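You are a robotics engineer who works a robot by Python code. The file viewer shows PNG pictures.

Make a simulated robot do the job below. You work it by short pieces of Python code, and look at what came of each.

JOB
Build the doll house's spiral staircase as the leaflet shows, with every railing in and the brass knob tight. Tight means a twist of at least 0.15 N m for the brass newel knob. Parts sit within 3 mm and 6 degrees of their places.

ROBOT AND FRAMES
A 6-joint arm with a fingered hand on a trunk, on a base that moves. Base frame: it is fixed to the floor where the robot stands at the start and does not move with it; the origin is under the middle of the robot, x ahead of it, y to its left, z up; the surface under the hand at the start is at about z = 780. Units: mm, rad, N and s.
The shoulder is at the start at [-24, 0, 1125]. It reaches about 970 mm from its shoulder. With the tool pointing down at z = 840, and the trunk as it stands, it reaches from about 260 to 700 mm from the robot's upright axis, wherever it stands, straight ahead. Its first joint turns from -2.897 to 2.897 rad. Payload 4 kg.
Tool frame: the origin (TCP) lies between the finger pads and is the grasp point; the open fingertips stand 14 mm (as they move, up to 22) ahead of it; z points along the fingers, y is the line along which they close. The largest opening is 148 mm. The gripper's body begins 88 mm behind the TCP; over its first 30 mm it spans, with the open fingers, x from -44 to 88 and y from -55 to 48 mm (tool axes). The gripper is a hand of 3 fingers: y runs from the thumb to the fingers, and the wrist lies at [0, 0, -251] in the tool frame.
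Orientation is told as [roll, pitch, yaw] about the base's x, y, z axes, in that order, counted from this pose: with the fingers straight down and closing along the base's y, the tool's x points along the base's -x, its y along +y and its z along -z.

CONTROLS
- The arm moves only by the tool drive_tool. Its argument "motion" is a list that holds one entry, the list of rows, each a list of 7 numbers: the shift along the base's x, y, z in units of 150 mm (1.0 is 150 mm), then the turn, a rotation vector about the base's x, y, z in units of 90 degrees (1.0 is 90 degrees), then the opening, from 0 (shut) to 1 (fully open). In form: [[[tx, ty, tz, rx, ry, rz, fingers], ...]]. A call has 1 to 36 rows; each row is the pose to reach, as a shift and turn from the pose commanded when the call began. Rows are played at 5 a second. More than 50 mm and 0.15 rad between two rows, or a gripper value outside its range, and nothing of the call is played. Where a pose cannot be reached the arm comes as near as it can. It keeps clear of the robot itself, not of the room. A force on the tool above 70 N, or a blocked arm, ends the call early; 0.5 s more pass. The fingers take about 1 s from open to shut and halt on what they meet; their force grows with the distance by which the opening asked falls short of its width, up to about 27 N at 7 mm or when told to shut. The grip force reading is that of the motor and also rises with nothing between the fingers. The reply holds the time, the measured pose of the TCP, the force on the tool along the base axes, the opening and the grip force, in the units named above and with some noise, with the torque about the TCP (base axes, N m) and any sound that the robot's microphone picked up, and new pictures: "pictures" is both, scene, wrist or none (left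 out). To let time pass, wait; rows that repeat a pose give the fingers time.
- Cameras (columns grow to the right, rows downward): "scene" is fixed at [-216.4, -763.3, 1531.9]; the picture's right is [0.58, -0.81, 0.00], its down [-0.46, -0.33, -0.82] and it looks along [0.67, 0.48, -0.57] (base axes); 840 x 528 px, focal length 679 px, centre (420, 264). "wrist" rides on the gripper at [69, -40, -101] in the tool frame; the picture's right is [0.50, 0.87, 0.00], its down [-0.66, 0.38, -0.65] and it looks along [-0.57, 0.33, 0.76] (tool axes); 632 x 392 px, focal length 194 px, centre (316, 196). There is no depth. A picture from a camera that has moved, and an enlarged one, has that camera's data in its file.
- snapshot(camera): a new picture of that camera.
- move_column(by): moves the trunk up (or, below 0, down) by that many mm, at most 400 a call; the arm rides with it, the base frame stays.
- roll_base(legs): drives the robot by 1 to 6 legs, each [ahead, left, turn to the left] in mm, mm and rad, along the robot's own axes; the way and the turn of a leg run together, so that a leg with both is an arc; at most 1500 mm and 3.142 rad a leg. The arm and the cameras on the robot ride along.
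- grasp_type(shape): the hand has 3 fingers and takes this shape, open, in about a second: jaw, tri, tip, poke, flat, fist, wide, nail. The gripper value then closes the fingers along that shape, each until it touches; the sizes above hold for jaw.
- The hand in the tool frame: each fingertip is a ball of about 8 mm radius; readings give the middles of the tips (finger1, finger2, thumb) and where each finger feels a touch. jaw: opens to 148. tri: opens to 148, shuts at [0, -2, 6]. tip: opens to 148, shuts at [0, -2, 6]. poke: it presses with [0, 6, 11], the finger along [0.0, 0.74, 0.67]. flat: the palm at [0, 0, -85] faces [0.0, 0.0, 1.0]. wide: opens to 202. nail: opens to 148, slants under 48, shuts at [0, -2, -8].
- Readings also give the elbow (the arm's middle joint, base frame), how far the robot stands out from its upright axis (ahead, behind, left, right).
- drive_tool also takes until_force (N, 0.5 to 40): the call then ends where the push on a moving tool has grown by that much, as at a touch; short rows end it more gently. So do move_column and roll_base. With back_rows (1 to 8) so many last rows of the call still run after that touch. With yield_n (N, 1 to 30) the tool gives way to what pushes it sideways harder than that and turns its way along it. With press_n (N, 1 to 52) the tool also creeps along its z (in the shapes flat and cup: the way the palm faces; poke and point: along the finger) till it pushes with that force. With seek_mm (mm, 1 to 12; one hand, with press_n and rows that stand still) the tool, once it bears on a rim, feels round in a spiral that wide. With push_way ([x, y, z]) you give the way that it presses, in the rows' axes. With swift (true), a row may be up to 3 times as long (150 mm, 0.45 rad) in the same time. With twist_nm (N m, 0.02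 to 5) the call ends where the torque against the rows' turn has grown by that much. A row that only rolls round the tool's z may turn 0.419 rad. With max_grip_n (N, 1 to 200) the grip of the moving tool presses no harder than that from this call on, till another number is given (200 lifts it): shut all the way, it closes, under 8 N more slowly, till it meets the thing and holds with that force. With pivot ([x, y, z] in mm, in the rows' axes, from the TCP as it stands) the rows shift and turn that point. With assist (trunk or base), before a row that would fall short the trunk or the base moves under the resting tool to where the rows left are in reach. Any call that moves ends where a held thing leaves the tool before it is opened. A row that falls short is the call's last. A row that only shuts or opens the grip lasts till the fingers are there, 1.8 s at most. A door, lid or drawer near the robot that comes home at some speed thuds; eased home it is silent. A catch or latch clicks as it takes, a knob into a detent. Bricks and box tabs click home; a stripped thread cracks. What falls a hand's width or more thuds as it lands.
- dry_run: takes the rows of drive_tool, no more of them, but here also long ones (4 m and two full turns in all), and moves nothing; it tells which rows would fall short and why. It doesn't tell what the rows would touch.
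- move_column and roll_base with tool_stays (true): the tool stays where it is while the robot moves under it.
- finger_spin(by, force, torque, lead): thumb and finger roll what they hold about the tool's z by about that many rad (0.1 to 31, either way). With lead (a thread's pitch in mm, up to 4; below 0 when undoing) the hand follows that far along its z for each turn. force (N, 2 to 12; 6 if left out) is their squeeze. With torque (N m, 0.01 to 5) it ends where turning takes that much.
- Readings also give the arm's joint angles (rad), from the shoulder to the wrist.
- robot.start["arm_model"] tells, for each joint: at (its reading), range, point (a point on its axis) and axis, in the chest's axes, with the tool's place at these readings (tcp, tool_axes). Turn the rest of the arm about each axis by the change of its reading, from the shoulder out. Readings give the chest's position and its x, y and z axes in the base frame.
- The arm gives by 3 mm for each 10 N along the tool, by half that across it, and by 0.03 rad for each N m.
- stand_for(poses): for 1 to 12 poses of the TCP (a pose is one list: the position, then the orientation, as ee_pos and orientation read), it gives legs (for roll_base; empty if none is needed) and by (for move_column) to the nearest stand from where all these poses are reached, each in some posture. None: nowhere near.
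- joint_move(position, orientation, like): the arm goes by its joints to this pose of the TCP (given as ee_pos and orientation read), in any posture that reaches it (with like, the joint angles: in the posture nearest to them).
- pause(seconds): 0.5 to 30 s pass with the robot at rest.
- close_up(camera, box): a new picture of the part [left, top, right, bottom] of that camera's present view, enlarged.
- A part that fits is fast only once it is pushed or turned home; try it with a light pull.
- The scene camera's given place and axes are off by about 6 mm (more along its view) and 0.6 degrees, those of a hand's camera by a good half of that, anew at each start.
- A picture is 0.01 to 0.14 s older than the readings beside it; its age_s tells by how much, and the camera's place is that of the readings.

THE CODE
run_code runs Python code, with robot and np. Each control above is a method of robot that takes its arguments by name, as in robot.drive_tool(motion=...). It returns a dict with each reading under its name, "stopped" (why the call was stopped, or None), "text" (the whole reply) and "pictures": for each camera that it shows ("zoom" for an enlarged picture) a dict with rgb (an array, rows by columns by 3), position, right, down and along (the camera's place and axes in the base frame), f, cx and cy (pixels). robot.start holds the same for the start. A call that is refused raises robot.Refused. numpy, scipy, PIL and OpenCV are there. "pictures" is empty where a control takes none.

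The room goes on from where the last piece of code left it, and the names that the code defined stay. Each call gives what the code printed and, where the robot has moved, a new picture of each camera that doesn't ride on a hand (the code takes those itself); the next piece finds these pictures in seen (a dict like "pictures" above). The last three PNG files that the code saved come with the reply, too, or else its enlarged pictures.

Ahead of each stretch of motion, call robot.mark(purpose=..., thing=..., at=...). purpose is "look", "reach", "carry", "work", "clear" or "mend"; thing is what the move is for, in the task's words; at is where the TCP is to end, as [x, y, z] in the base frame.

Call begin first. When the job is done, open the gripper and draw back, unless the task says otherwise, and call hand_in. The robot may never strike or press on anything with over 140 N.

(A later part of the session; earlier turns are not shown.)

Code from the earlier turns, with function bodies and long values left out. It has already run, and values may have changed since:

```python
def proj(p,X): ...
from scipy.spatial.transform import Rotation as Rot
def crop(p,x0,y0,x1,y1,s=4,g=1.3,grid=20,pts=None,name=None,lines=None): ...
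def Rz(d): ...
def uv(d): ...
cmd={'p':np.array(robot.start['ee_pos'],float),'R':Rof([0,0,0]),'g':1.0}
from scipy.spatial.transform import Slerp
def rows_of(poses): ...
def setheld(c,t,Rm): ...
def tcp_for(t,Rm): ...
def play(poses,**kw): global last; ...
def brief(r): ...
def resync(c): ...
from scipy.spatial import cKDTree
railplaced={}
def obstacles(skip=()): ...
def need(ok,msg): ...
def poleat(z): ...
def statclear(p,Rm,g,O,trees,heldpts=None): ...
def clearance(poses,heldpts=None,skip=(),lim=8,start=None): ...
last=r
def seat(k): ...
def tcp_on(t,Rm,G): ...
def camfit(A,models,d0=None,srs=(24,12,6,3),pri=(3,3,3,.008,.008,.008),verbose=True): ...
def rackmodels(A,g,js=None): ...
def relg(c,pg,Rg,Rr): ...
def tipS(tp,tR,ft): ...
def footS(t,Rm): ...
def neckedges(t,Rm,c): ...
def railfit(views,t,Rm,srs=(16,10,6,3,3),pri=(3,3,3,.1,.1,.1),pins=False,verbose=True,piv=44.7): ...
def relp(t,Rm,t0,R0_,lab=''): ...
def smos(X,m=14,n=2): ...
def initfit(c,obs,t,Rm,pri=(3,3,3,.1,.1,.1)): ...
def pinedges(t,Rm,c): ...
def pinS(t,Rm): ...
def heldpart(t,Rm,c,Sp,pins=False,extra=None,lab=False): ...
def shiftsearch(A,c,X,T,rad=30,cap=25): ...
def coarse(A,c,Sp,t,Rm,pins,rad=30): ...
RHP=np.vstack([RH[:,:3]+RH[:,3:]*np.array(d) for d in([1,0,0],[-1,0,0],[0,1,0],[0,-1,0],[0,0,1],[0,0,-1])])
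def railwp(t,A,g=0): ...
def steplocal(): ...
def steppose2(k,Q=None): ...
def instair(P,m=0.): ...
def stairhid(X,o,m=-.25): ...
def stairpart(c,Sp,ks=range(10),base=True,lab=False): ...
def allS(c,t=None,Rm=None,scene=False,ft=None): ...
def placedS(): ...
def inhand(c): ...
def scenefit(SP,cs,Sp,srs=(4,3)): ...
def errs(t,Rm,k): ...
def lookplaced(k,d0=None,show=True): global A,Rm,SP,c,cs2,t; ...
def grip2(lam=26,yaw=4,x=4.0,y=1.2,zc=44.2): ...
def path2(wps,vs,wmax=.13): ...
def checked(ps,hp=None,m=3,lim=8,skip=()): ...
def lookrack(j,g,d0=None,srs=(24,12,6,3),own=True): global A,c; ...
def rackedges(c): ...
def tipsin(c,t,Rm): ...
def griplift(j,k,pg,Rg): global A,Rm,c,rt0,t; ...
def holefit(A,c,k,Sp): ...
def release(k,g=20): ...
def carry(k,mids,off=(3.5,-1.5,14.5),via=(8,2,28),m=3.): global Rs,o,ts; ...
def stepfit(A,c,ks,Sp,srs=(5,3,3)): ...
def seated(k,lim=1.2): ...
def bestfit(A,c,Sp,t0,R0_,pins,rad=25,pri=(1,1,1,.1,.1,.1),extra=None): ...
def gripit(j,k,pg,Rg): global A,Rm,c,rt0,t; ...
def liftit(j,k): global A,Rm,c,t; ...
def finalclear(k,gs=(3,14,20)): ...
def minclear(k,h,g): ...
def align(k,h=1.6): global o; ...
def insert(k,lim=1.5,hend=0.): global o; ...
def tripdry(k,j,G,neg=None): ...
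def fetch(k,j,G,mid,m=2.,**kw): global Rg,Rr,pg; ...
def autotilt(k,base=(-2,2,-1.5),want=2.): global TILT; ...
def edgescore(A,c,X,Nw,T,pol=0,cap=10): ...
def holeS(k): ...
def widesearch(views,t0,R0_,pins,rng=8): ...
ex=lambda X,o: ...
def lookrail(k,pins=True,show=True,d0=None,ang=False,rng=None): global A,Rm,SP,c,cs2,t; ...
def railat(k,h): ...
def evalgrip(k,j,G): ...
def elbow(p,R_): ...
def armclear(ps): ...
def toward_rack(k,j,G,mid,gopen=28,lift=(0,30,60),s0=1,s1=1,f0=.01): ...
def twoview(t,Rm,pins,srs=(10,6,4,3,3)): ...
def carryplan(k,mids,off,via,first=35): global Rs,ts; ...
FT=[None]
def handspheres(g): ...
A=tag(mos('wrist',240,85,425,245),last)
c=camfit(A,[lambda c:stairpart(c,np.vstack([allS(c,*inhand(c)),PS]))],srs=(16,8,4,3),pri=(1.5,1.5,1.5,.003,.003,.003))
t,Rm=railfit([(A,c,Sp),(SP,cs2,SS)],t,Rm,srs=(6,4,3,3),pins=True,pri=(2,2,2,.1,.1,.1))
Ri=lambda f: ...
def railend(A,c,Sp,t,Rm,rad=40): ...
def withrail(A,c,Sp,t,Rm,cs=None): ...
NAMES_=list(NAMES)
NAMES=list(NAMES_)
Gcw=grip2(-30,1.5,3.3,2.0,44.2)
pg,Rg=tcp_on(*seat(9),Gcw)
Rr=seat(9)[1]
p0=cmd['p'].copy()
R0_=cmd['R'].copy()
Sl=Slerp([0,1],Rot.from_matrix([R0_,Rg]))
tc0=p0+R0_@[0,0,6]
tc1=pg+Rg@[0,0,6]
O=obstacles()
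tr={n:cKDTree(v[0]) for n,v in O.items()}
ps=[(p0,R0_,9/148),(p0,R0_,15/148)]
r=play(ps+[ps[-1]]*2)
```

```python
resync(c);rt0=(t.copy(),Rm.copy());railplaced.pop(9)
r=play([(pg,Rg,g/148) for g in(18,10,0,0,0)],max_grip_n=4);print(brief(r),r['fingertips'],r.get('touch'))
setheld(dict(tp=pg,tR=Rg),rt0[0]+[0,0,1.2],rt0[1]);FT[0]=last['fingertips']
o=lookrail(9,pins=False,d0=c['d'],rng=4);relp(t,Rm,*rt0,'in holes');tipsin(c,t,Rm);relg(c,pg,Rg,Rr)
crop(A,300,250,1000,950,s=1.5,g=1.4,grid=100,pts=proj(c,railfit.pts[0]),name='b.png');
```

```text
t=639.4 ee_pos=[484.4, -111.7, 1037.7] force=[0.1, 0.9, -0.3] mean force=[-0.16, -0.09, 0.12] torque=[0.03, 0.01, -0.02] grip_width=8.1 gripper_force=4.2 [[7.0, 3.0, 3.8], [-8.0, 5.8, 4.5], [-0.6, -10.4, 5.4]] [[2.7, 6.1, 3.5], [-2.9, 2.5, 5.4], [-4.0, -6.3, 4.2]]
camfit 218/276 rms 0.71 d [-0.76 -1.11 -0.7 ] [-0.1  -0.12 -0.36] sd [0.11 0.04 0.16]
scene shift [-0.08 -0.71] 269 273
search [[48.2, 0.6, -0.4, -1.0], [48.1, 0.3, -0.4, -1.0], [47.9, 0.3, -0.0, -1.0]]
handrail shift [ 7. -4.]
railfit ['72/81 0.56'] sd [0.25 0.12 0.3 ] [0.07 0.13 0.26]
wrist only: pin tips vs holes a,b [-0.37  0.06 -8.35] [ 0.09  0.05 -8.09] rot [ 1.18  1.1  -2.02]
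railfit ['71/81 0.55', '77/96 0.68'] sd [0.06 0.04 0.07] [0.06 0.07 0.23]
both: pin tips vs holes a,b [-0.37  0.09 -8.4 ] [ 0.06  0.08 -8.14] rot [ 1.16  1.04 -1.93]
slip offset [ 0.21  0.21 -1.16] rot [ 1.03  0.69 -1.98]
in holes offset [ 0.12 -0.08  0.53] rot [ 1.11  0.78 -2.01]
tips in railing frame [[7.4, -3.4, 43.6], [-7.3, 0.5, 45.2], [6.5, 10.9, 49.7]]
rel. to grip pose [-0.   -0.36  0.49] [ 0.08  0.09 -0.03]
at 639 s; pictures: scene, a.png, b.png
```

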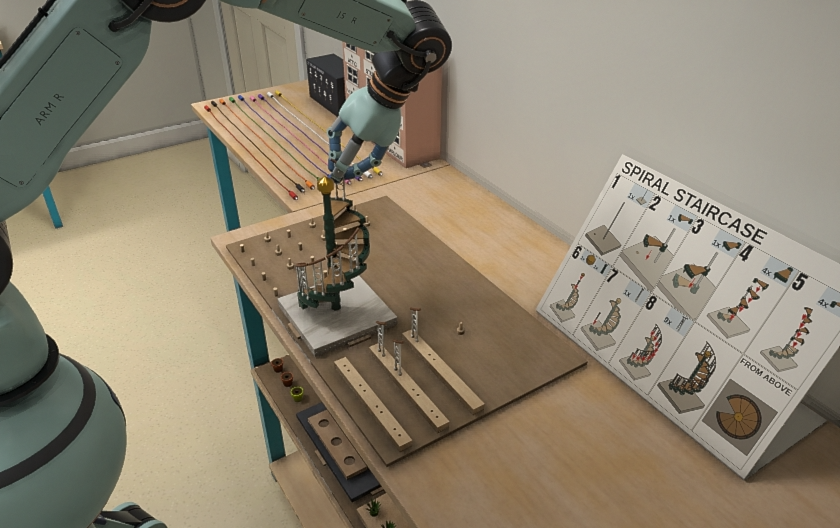

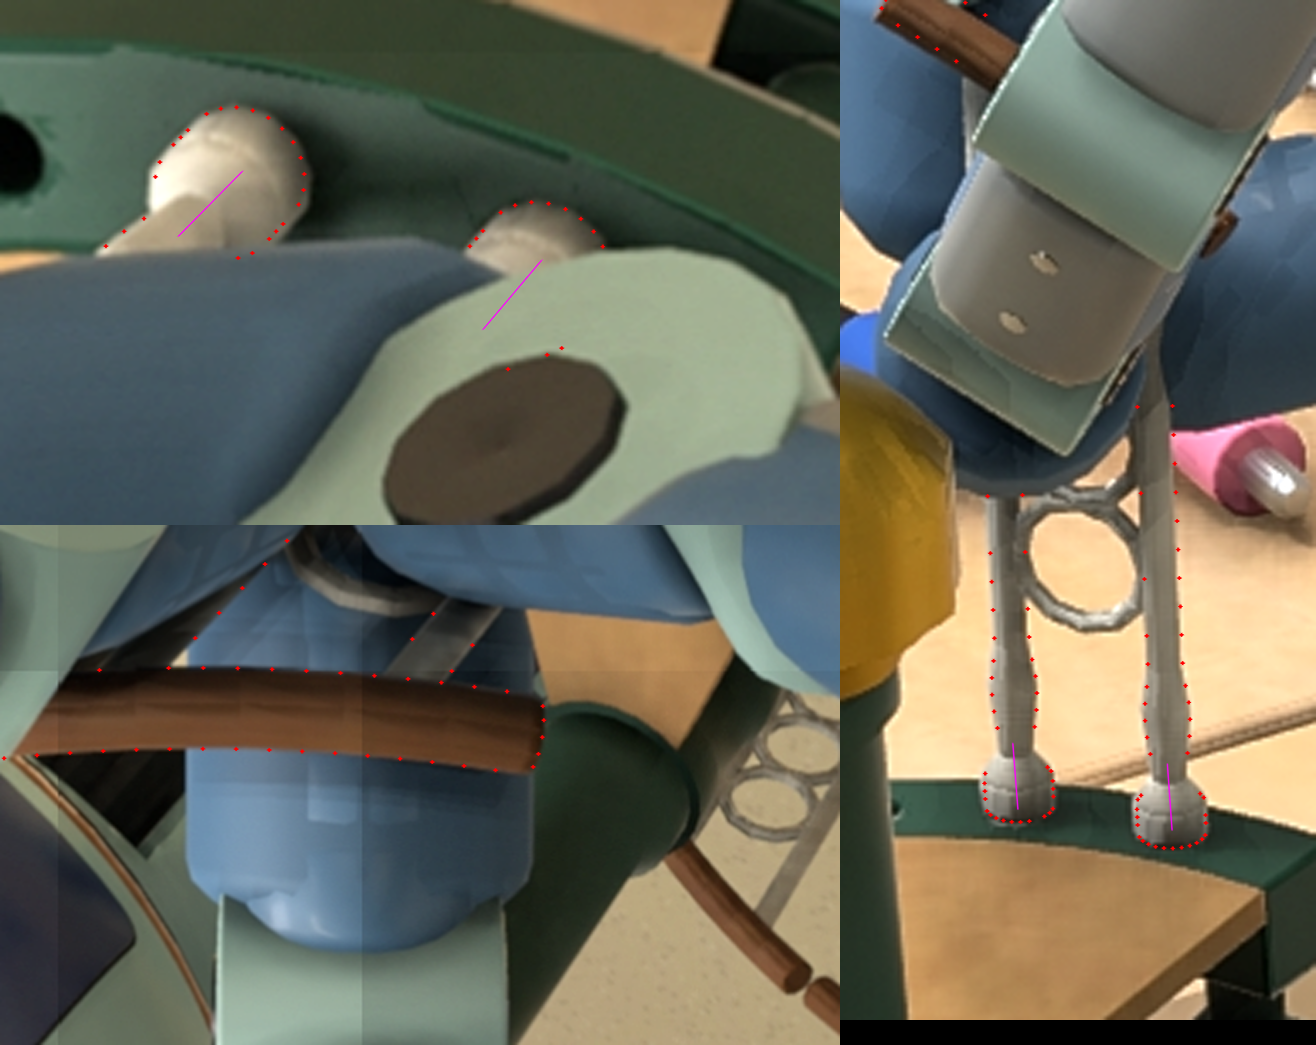

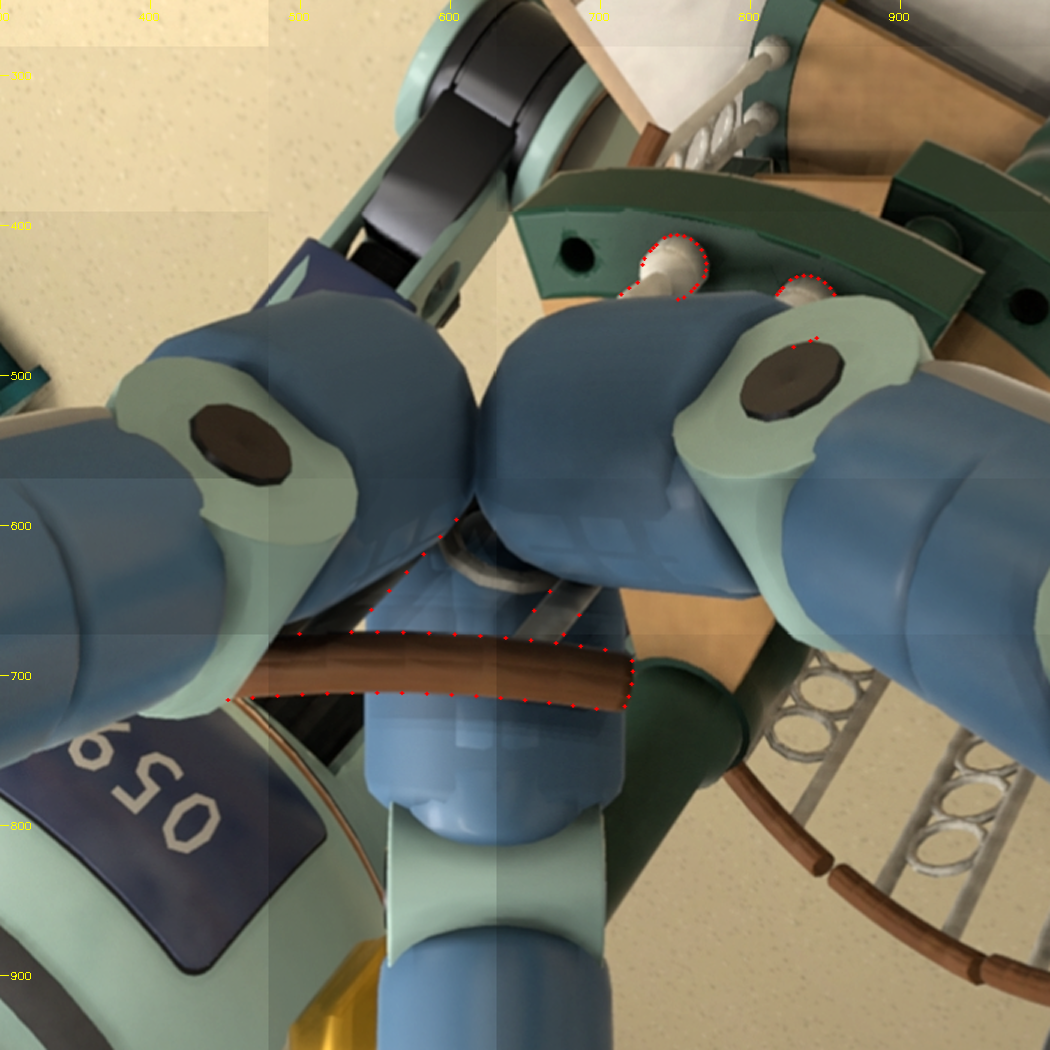

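```python
resync(c);setheld(c,t,Rm);p0=cmd['p'].copy();R0_=cmd['R'].copy();ax=(Rm[:,2]+[0,0,1]);ax/=np.linalg.norm(ax)
robot.mark(purpose='carry',thing='seventh railing',at=[float(x) for x in tcp_for(*seat(6))[0]])
r=play([(p0+ax*h,R0_,0) for h in (1.2,3,5.2,7.6,10.5,13,14)]);print(brief(r),r['fingertips'],r.get('touch'));FT[0]=last['fingertips']
o=lookrail(9,d0=c['d'],rng=6);tipsin(c,t,Rm);resync(c);setheld(c,t,Rm);finalclear(6)
k=6;ts,Rs=seat(6);hov=ts+Rs@[7,-3,20];pc_=poleat(980)
def arcwp(az,R_,z): return tcp_for(np.r_[pc_[:2]+R_*uv(az)[:2],z],Rz(az))+(0,)
wps=[arcwp(15,66,1004),arcwp(-15,73,998),arcwp(-45,74,984),tcp_for(hov+Rs@[7,3,10],Rs)+(0,),tcp_for(hov,Rs)+(0,)]
ps=path2(wps,[12,30,30,26,12],wmax=.135);print(len(ps),clearance(ps,RHP,lim=12),armclear(ps));print(robot.dry_run(motion=[rows_of(ps)])['text'].split('fingertips')[0])
```

```text
t=641.1 ee_pos=[484.6, -113.8, 1050.6] force=[0.0, 0.0, 0.4] torque=[0.01, -0.02, -0.01] grip_width=8.0 gripper_force=3.4 [[6.8, 2.5, 5.2], [-8.0, 5.8, 4.5], [-0.3, -9.7, 5.5]] [[1.4, 6.5, 3.0], [-3.2, 1.9, 4.3], [-4.7, -6.5, 4.1]]
camfit 238/304 rms 0.66 d [-0.69  0.06 -0.01] [-0.01 -0.08 -0.22] sd [0.13 0.04 0.18]
scene shift [-0.14 -0.74] 315 323
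search [[63.2, 1.6, -1.4, -1.0], [63.2, 0.9, -2.7, 1.0], [61.4, 1.3, -2.4, 1.0]]
handrail shift [-5.  6.]
railfit ['91/105 0.64'] sd [0.28 0.11 0.3 ] [0.06 0.13 0.26]
wrist only: pin tips vs holes a,b [1.15 0.43 4.82] [1.63 0.41 5.4 ] rot [ 2.54 -0.7  -2.15]
holes vs model [-0.14  0.04  0.15] 59
railfit ['88/105 0.66', '112/134 0.71'] sd [0.04 0.03 0.05] [0.05 0.06 0.21]
both: pin tips vs holes a,b [1.32 0.37 5.24] [1.75 0.35 5.83] rot [ 2.6  -0.5  -1.92]
slip offset [1.51 1.   0.22] rot [ 1.37 -1.54 -0.09]
tips in railing frame [[7.0, -2.2, 42.3], [-7.6, 0.6, 45.2], [6.3, 10.4, 48.6]]
3 {('rail6', 'tip'): 2.1}
14 {}
20 {}
hand in railing frame: tips centre [ 2.08  2.79 44.26] axis [ 0.039 -0.462  0.886]
15 {('step10', 'held'): (9.2, 0), ('step8', 'held'): (7.8, 14), ('rail6', 'tip'): (7.6, 14), ('rail6', 'held'): (7.6, 14), ('knob', 'finger'): (9.6, 14)} (np.float64(155.7), 14)
every row is in reach
at 641 s; pictures: scene, a.png
```

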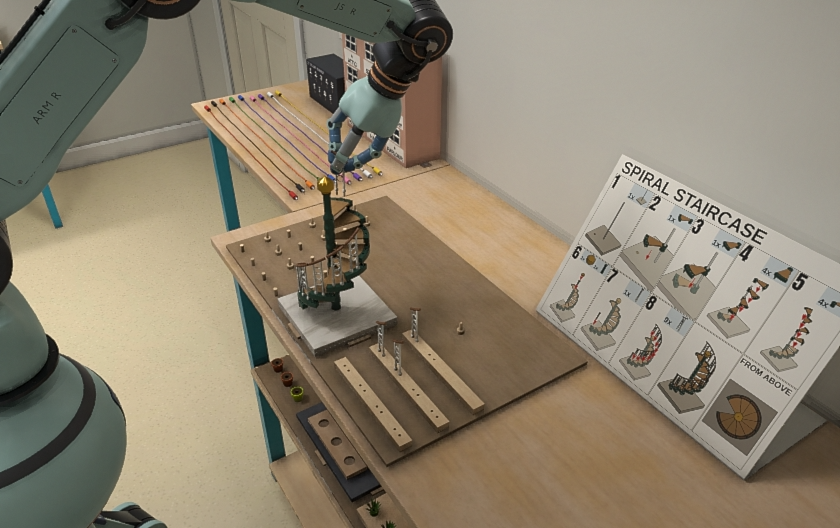

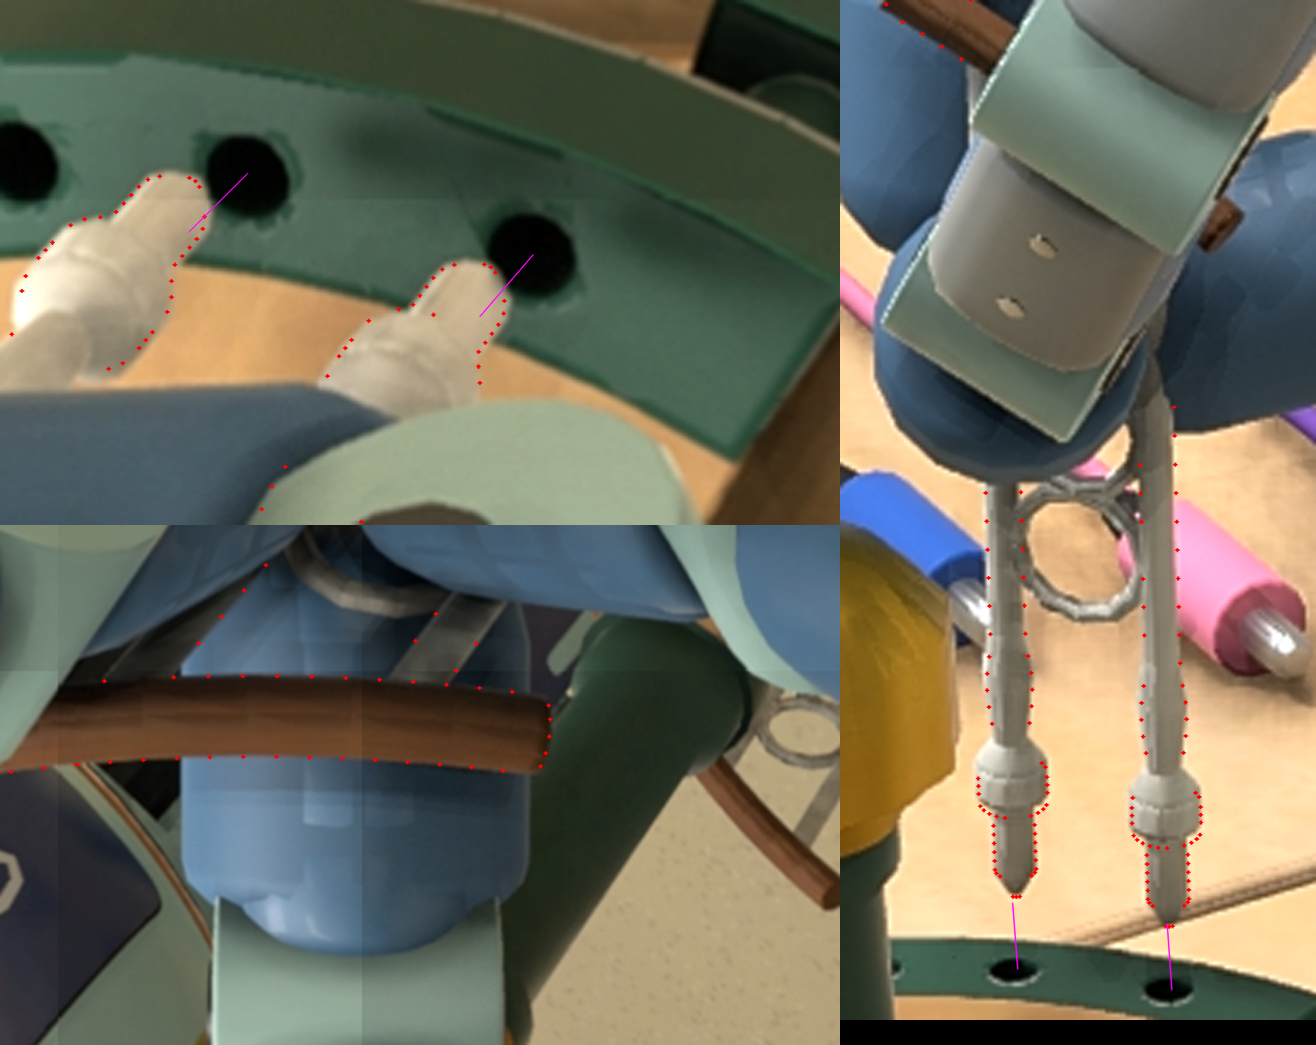

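```python
r=play(ps+[ps[-1]]*2);print(brief(r),r['fingertips'],r.get('touch'),r['joint angles']);need(not r['stopped'],'stopped');FT[0]=last['fingertips']
o=lookrail(6,ang=True,rng=8);tipsin(c,t,Rm)
crop(A,300,250,1000,950,s=1.5,g=1.4,grid=100,pts=proj(c,railfit.pts[0]),name='b.png');
```

```text
t=644.6 ee_pos=[449.6, -196.8, 1003.4] force=[0.4, -0.9, 0.0] mean force=[-0.05, -0.33, -0.08] torque=[0.01, -0.02, -0.01] grip_width=8.0 gripper_force=3.8 [[6.8, 2.5, 5.2], [-9.0, 3.5, 4.6], [-0.3, -9.7, 5.5]] [[2.1, 5.4, 4.6], [-2.8, 2.4, 3.9], [-4.1, -5.0, 4.4]] [0.611, 0.295, 0.0, 1.997, 0.853, 0.67, 1.983]
camfit 268/337 rms 0.79 d [-0.21  0.96 -0.22] [-0.01 -0.09 -0.07] sd [0.06 0.06 0.08]
stepfit 262 332 d [ 0.09  1.01 -0.09] angles {7: np.float64(293.16), 8: np.float64(323.48)} change [0.16 0.4 ]
scene shift [0.5  0.29] 312 339
search [[94.4, 2.2, -0.1, -1.0], [93.3, 2.2, 0.3, -1.0], [86.4, 2.6, 0.3, -1.0]]
handrail shift [-5. 12.]
railfit ['82/109 0.59'] sd [0.24 0.1  0.24] [0.07 0.12 0.24]
wrist only: pin tips vs holes a,b [ 8.06  0.39 11.16] [ 8.78  0.36 11.59] rot [ 1.88 -1.08 -3.18]
holes vs model [-0.32  0.08  0.18] 55
railfit ['89/108 0.78', '101/111 0.85'] sd [0.08 0.07 0.08] [0.08 0.08 0.22]
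both: pin tips vs holes a,b [ 7.84  0.49 10.93] [ 8.5   0.46 11.35] rot [ 1.83 -1.12 -2.97]
slip offset [ 0.2   1.56 -0.58] rot [ 1.95 -1.02 -2.79]
tips in railing frame [[7.7, -2.0, 42.9], [-6.9, 2.5, 46.9], [6.5, 10.8, 48.7]]
at 645 s; pictures: scene, a.png, b.png
```

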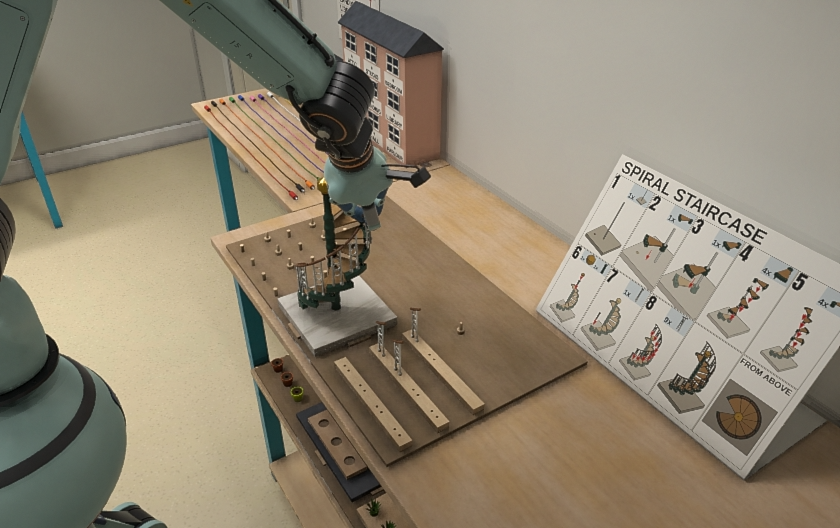

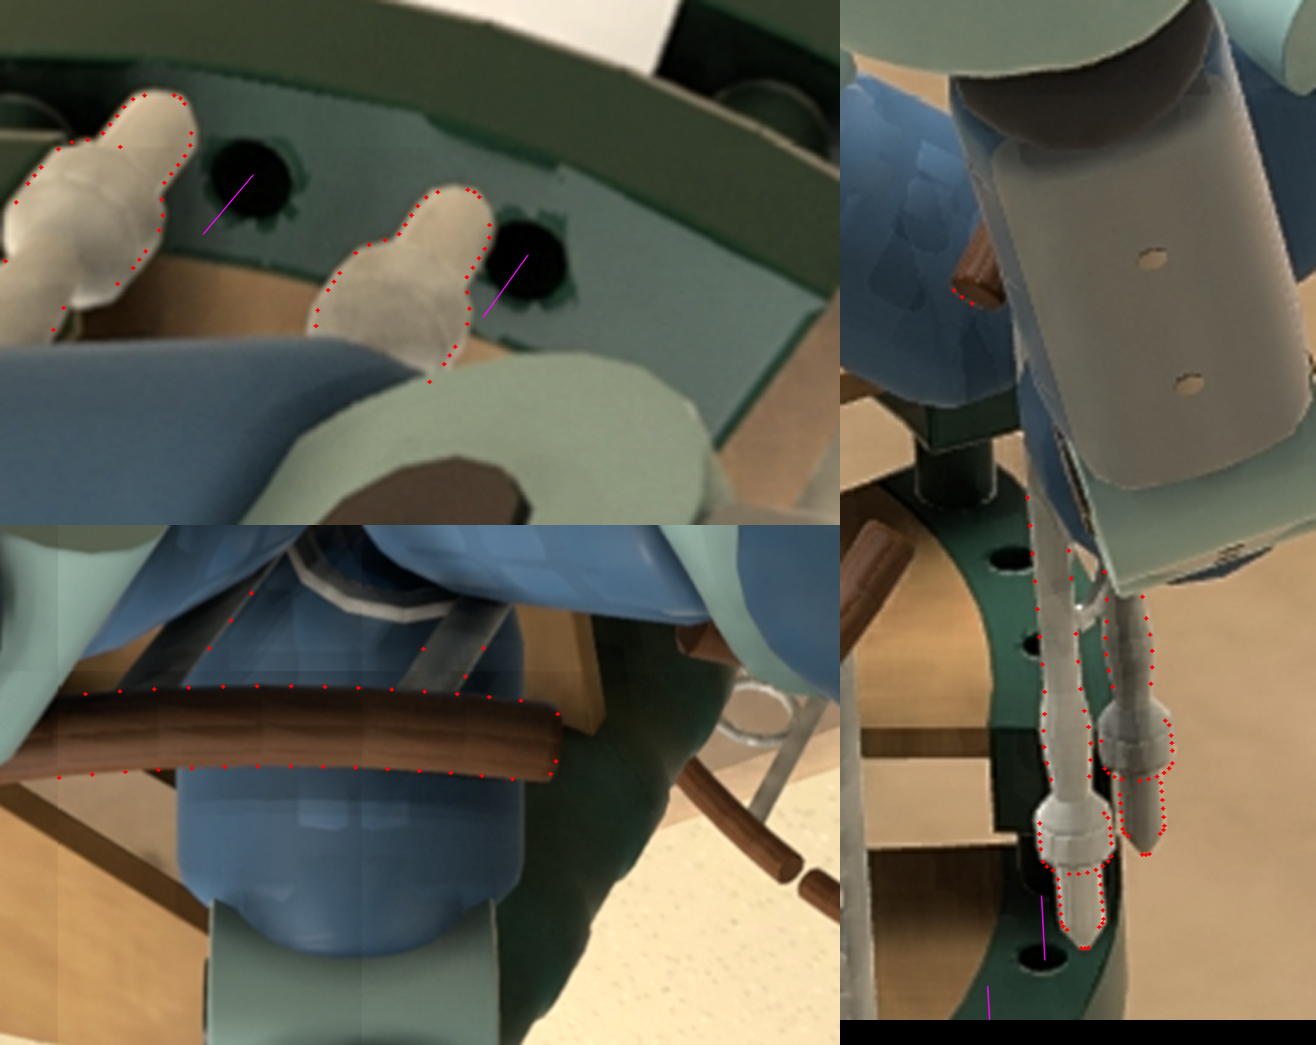

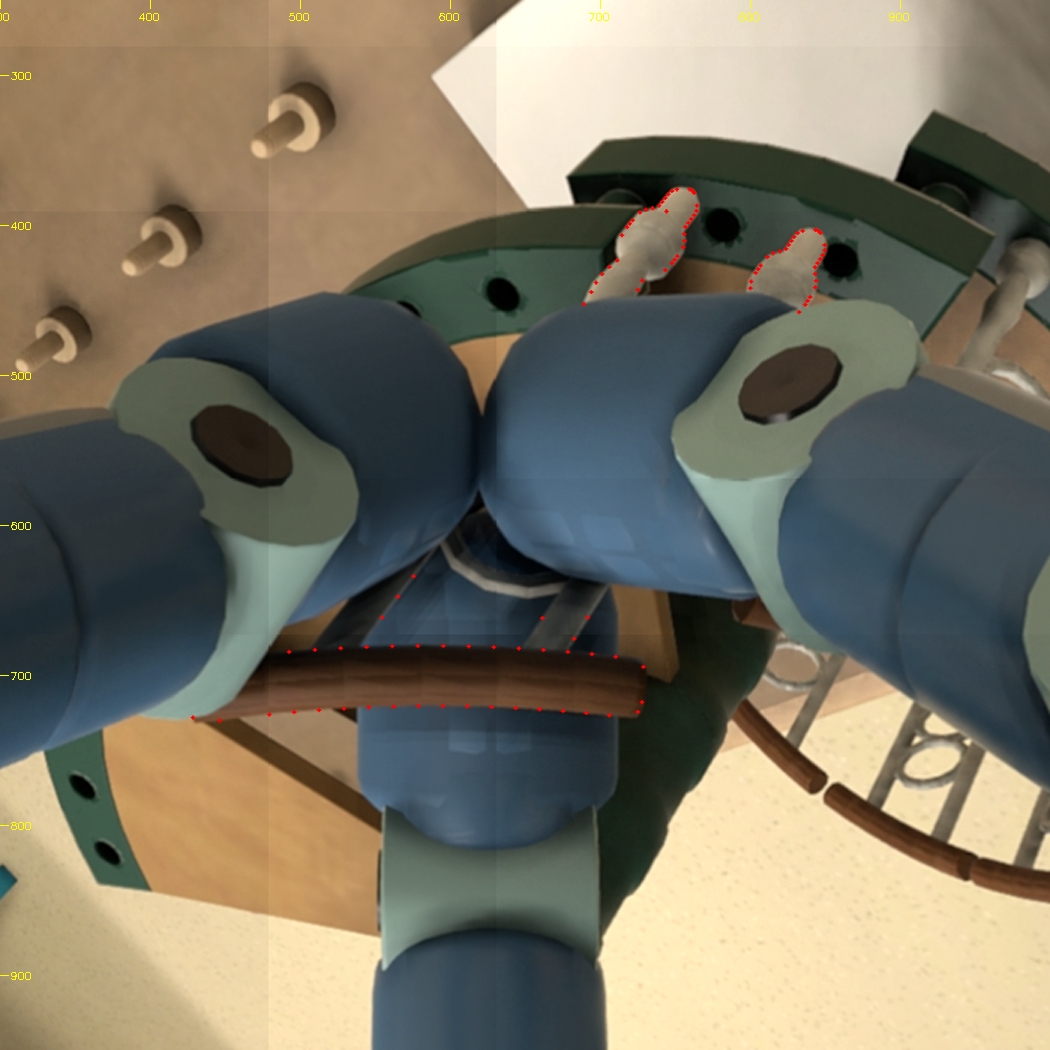

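```python
autotilt(6,base=(0,2,0),want=2.5);HOFF=np.array([-.2,-.5,0]);align(6)
```

```text
TILT [0.  1.4 0. ] clear 3.0
7 {('step8', 'held'): (3.3, 1), ('rail6', 'tip'): (3.2, 6), ('step7', 'held'): (4.3, 6)}
t=646.3 ee_pos=[446.1, -189.7, 995.2] force=[0.5, 0.4, 0.0] torque=[-0.01, -0.01, 0.02] grip_width=8.0 gripper_force=4.4
camfit 292/373 rms 0.76 d [ 1.28  0.7  -1.81] [-0.05 -0.24  0.01] sd [0.04 0.06 0.07]
scene shift [0.98 0.42] 274 294
search [[116.9, -0.3, -0.7, 1.0], [107.3, -0.3, -1.0, 1.0], [106.6, 0.3, -0.3, 1.0]]
handrail shift [ 6. -5.]
railfit ['90/116 0.63'] sd [0.25 0.1  0.25] [0.08 0.13 0.24]
wrist only: pin tips vs holes a,b [-0.97 -0.99  2.29] [-0.97 -0.99  2.43] rot [0.6  1.83 0.01]
holes vs model [-0.3  -0.04  0.15] 60
railfit ['88/118 0.64', '93/113 0.77'] sd [0.07 0.07 0.07] [0.08 0.08 0.21]
both: pin tips vs holes a,b [-1.31 -0.86  1.78] [-1.27 -0.86  1.91] rot [ 0.55  1.59 -0.15]
slip offset [ 0.39 -0.05  0.51] rot [ 0.08  0.13 -0.29]
at 646 s; pictures: scene, a.png
```

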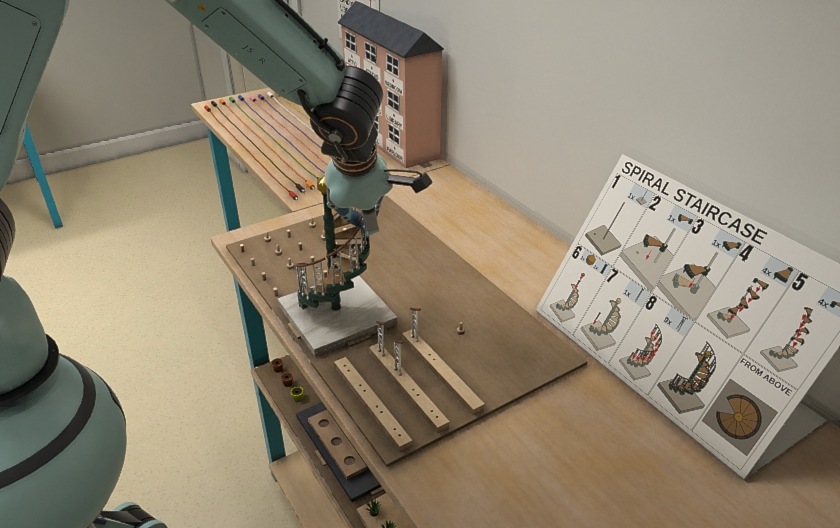

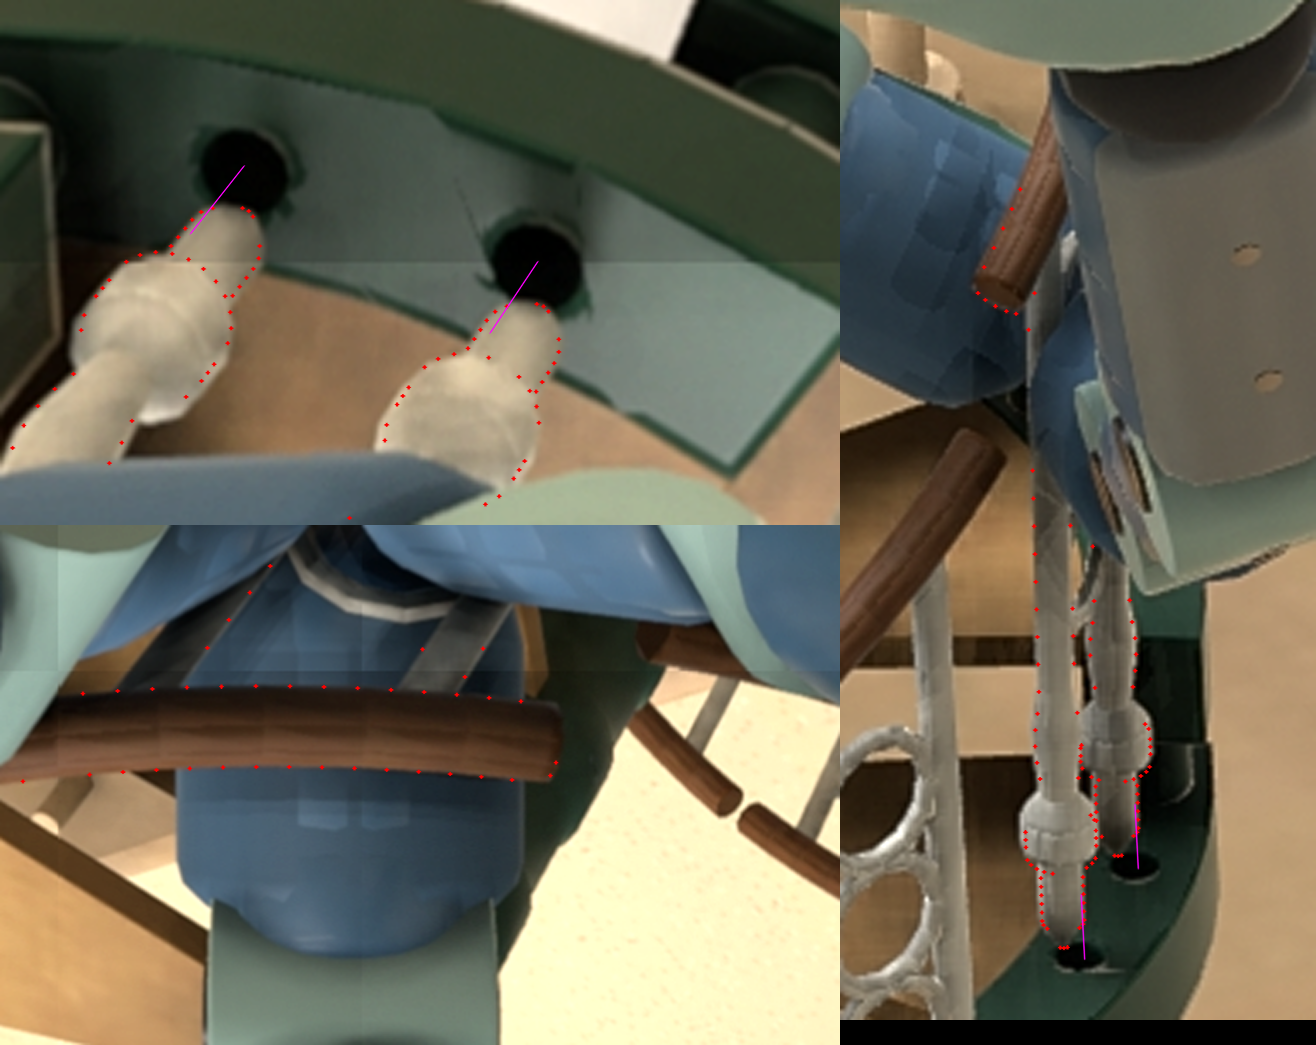

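```python
HOFF=np.array([-.35,-.1,0]);insert(6,lim=1.7,hend=.3)
```

```text
{('rail6', 'tip'): (2.4, 3)}
t=648.7 ee_pos=[448.6, -188.8, 985.2] force=[0.3, -0.4, 0.7] torque=[-0.02, -0.01, 0.01] grip_width=7.6 gripper_force=2.5 [[8.7, 4.6, 5.7], [-7.4, 4.8, 4.9], [-0.3, -9.7, 5.5]] [[2.1, 8.3, 4.8], [-2.5, 1.8, 4.0], [-4.1, -4.8, 4.2]]
camfit 247/302 rms 0.71 d [ 0.8  -0.21 -0.06] [-0.12 -0.01 -0.04] sd [0.04 0.05 0.06]
scene shift [0.93 0.78] 232 250
search [[79.0, -1.0, 0.3, 0.0], [77.5, -0.7, 0.3, 0.0], [76.9, -0.3, 0.7, -1.0]]
handrail shift [9. 1.]
railfit ['70/85 0.57'] sd [0.25 0.09 0.26] [0.07 0.14 0.25]
wrist only: pin tips vs holes a,b [-0.26 -0.29 -6.31] [-0.26 -0.29 -6.31] rot [-0.03  1.9   0.  ]
railfit ['69/77 0.64', '76/94 0.81'] sd [0.07 0.05 0.08] [0.08 0.08 0.22]
both: pin tips vs holes a,b [-0.62 -0.11 -6.88] [-0.5  -0.11 -6.88] rot [ 0.02  1.63 -0.54]
slip offset [-0.13 -0.48 -0.46] rot [ 0.15  0.22 -0.43]
vs seat offset [-0.32 -0.12  1.52] rot [ 0.02  1.63 -0.54]
at 649 s; pictures: scene, a.png
```

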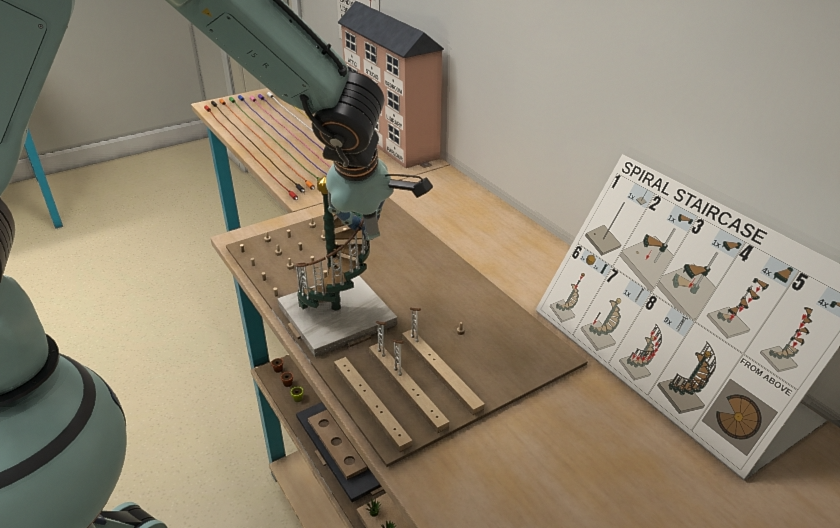

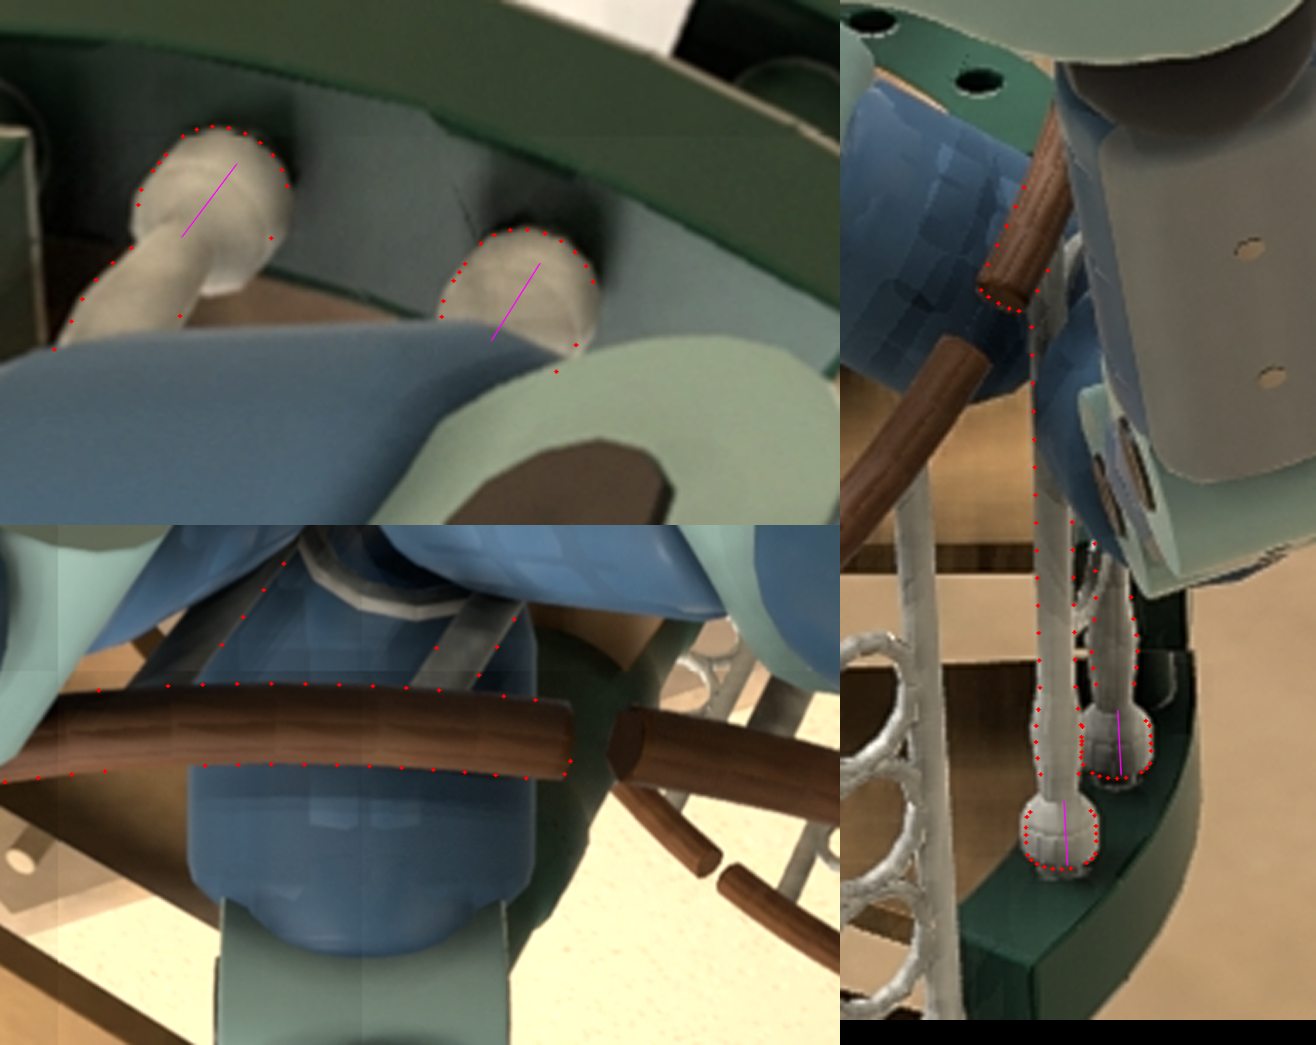

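```python
FT[0]=None;release(6);seated(6);resync(c);crop(A,300,250,1000,950,s=1.5,g=1.4,grid=100,pts=proj(c,railfit.pts[0]),name='b.png')
G=grip2(33,0.5,3.3,.3,44.2)
mid=[([432,-262,1040],.3),([398,-300,1000],.7)]
ps,pg,Rg,Rr=toward_rack(6,5,G,mid,lift=(8,-26,62),s0=-.8,s1=1)
print(len(ps),clearance(ps,lim=15),armclear(ps));print(np.round([np.r_[q[0],elbow(q[0],q[1])[0]] for q in ps],0)[::2])
print(robot.dry_run(motion=[rows_of(ps[::2])])['text'].split('fingertips')[0])
```

```text
{('sleeve', 'finger'): 7.6, ('knob', 'finger'): 5.7}
t=650.3 ee_pos=[448.6, -189.6, 984.2] force=[-0.1, 0.5, -0.1] mean force=[0.08, -0.14, 0.02] torque=[0.01, 0.01, 0.0] grip_width=18.5 gripper_force=0.1 [[15.0, 8.3, 6.3], [-14.9, 8.7, 6.8], [0.0, -18.1, 5.4]] None
camfit 276/321 rms 0.65 d [ 0.77  0.47 -0.2 ] [-0.05  0.06 -0.33] sd [0.05 0.04 0.05]
scene shift [1.02 0.75] 214 238
coarse [0. 0.] [2. 0.]
railfit ['96/103 0.59', '65/95 0.83'] sd [0.06 0.05 0.08] [0.07 0.09 0.21]
vs seat offset [-0.37  0.03 -0.16] rot [ 0.28  0.37 -2.71]
tips in railing frame [[13.4, -8.0, 38.1], [-14.1, 1.3, 45.3], [10.2, 18.9, 51.9]]
dx 1.04
39 {('pole', 'finger'): (14.0, 0), ('rail6', 'tip'): (6.0, 1), ('rail7', 'tip'): (2.5, 1), ('sleeve', 'finger'): (8.9, 0), ('sleeve', 'tip'): (13.7, 0), ('knob', 'finger'): (5.7, 0), ('rtray5', 'tip'): (4.9, 38)} (np.float64(145.0), 0)
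[[ 448. -190.  989.  357. -251. 1215.]
 [ 436. -196. 1020.  345. -256. 1246.]
 [ 428. -213. 1046.  352. -279. 1276.]
 [ 429. -228. 1045.  378. -295. 1281.]
 [ 430. -241. 1044.  403. -303. 1285.]
 [ 431. -252. 1042.  426. -304. 1288.]
 [ 432. -262. 1040.  446. -297. 1288.]
 [ 431. -269. 1037.  438. -290. 1287.]
 [ 427. -276. 1033.  424. -285. 1284.]
 [ 421. -282. 1027.  405. -281. 1277.]
 [ 414. -288. 1020.  383. -281. 1269.]
 [ 407. -293. 1012.  360. -285. 1258.]
 [ 400. -299. 1003.  337. -293. 1245.]
 [ 392. -304.  992.  316. -320. 1231.]
 [ 381. -311.  980.  300. -357. 1213.]
 [ 370. -317.  964.  291. -392. 1190.]
 [ 362. -321.  942.  294. -424. 1160.]
 [ 361. -320.  908.  307. -443. 1120.]
 [ 364. -313.  864.  314. -440. 1075.]
 [ 365. -311.  853.  315. -438. 1063.]]
every row is in reach
at 650 s; pictures: scene, a.png, b.png
```

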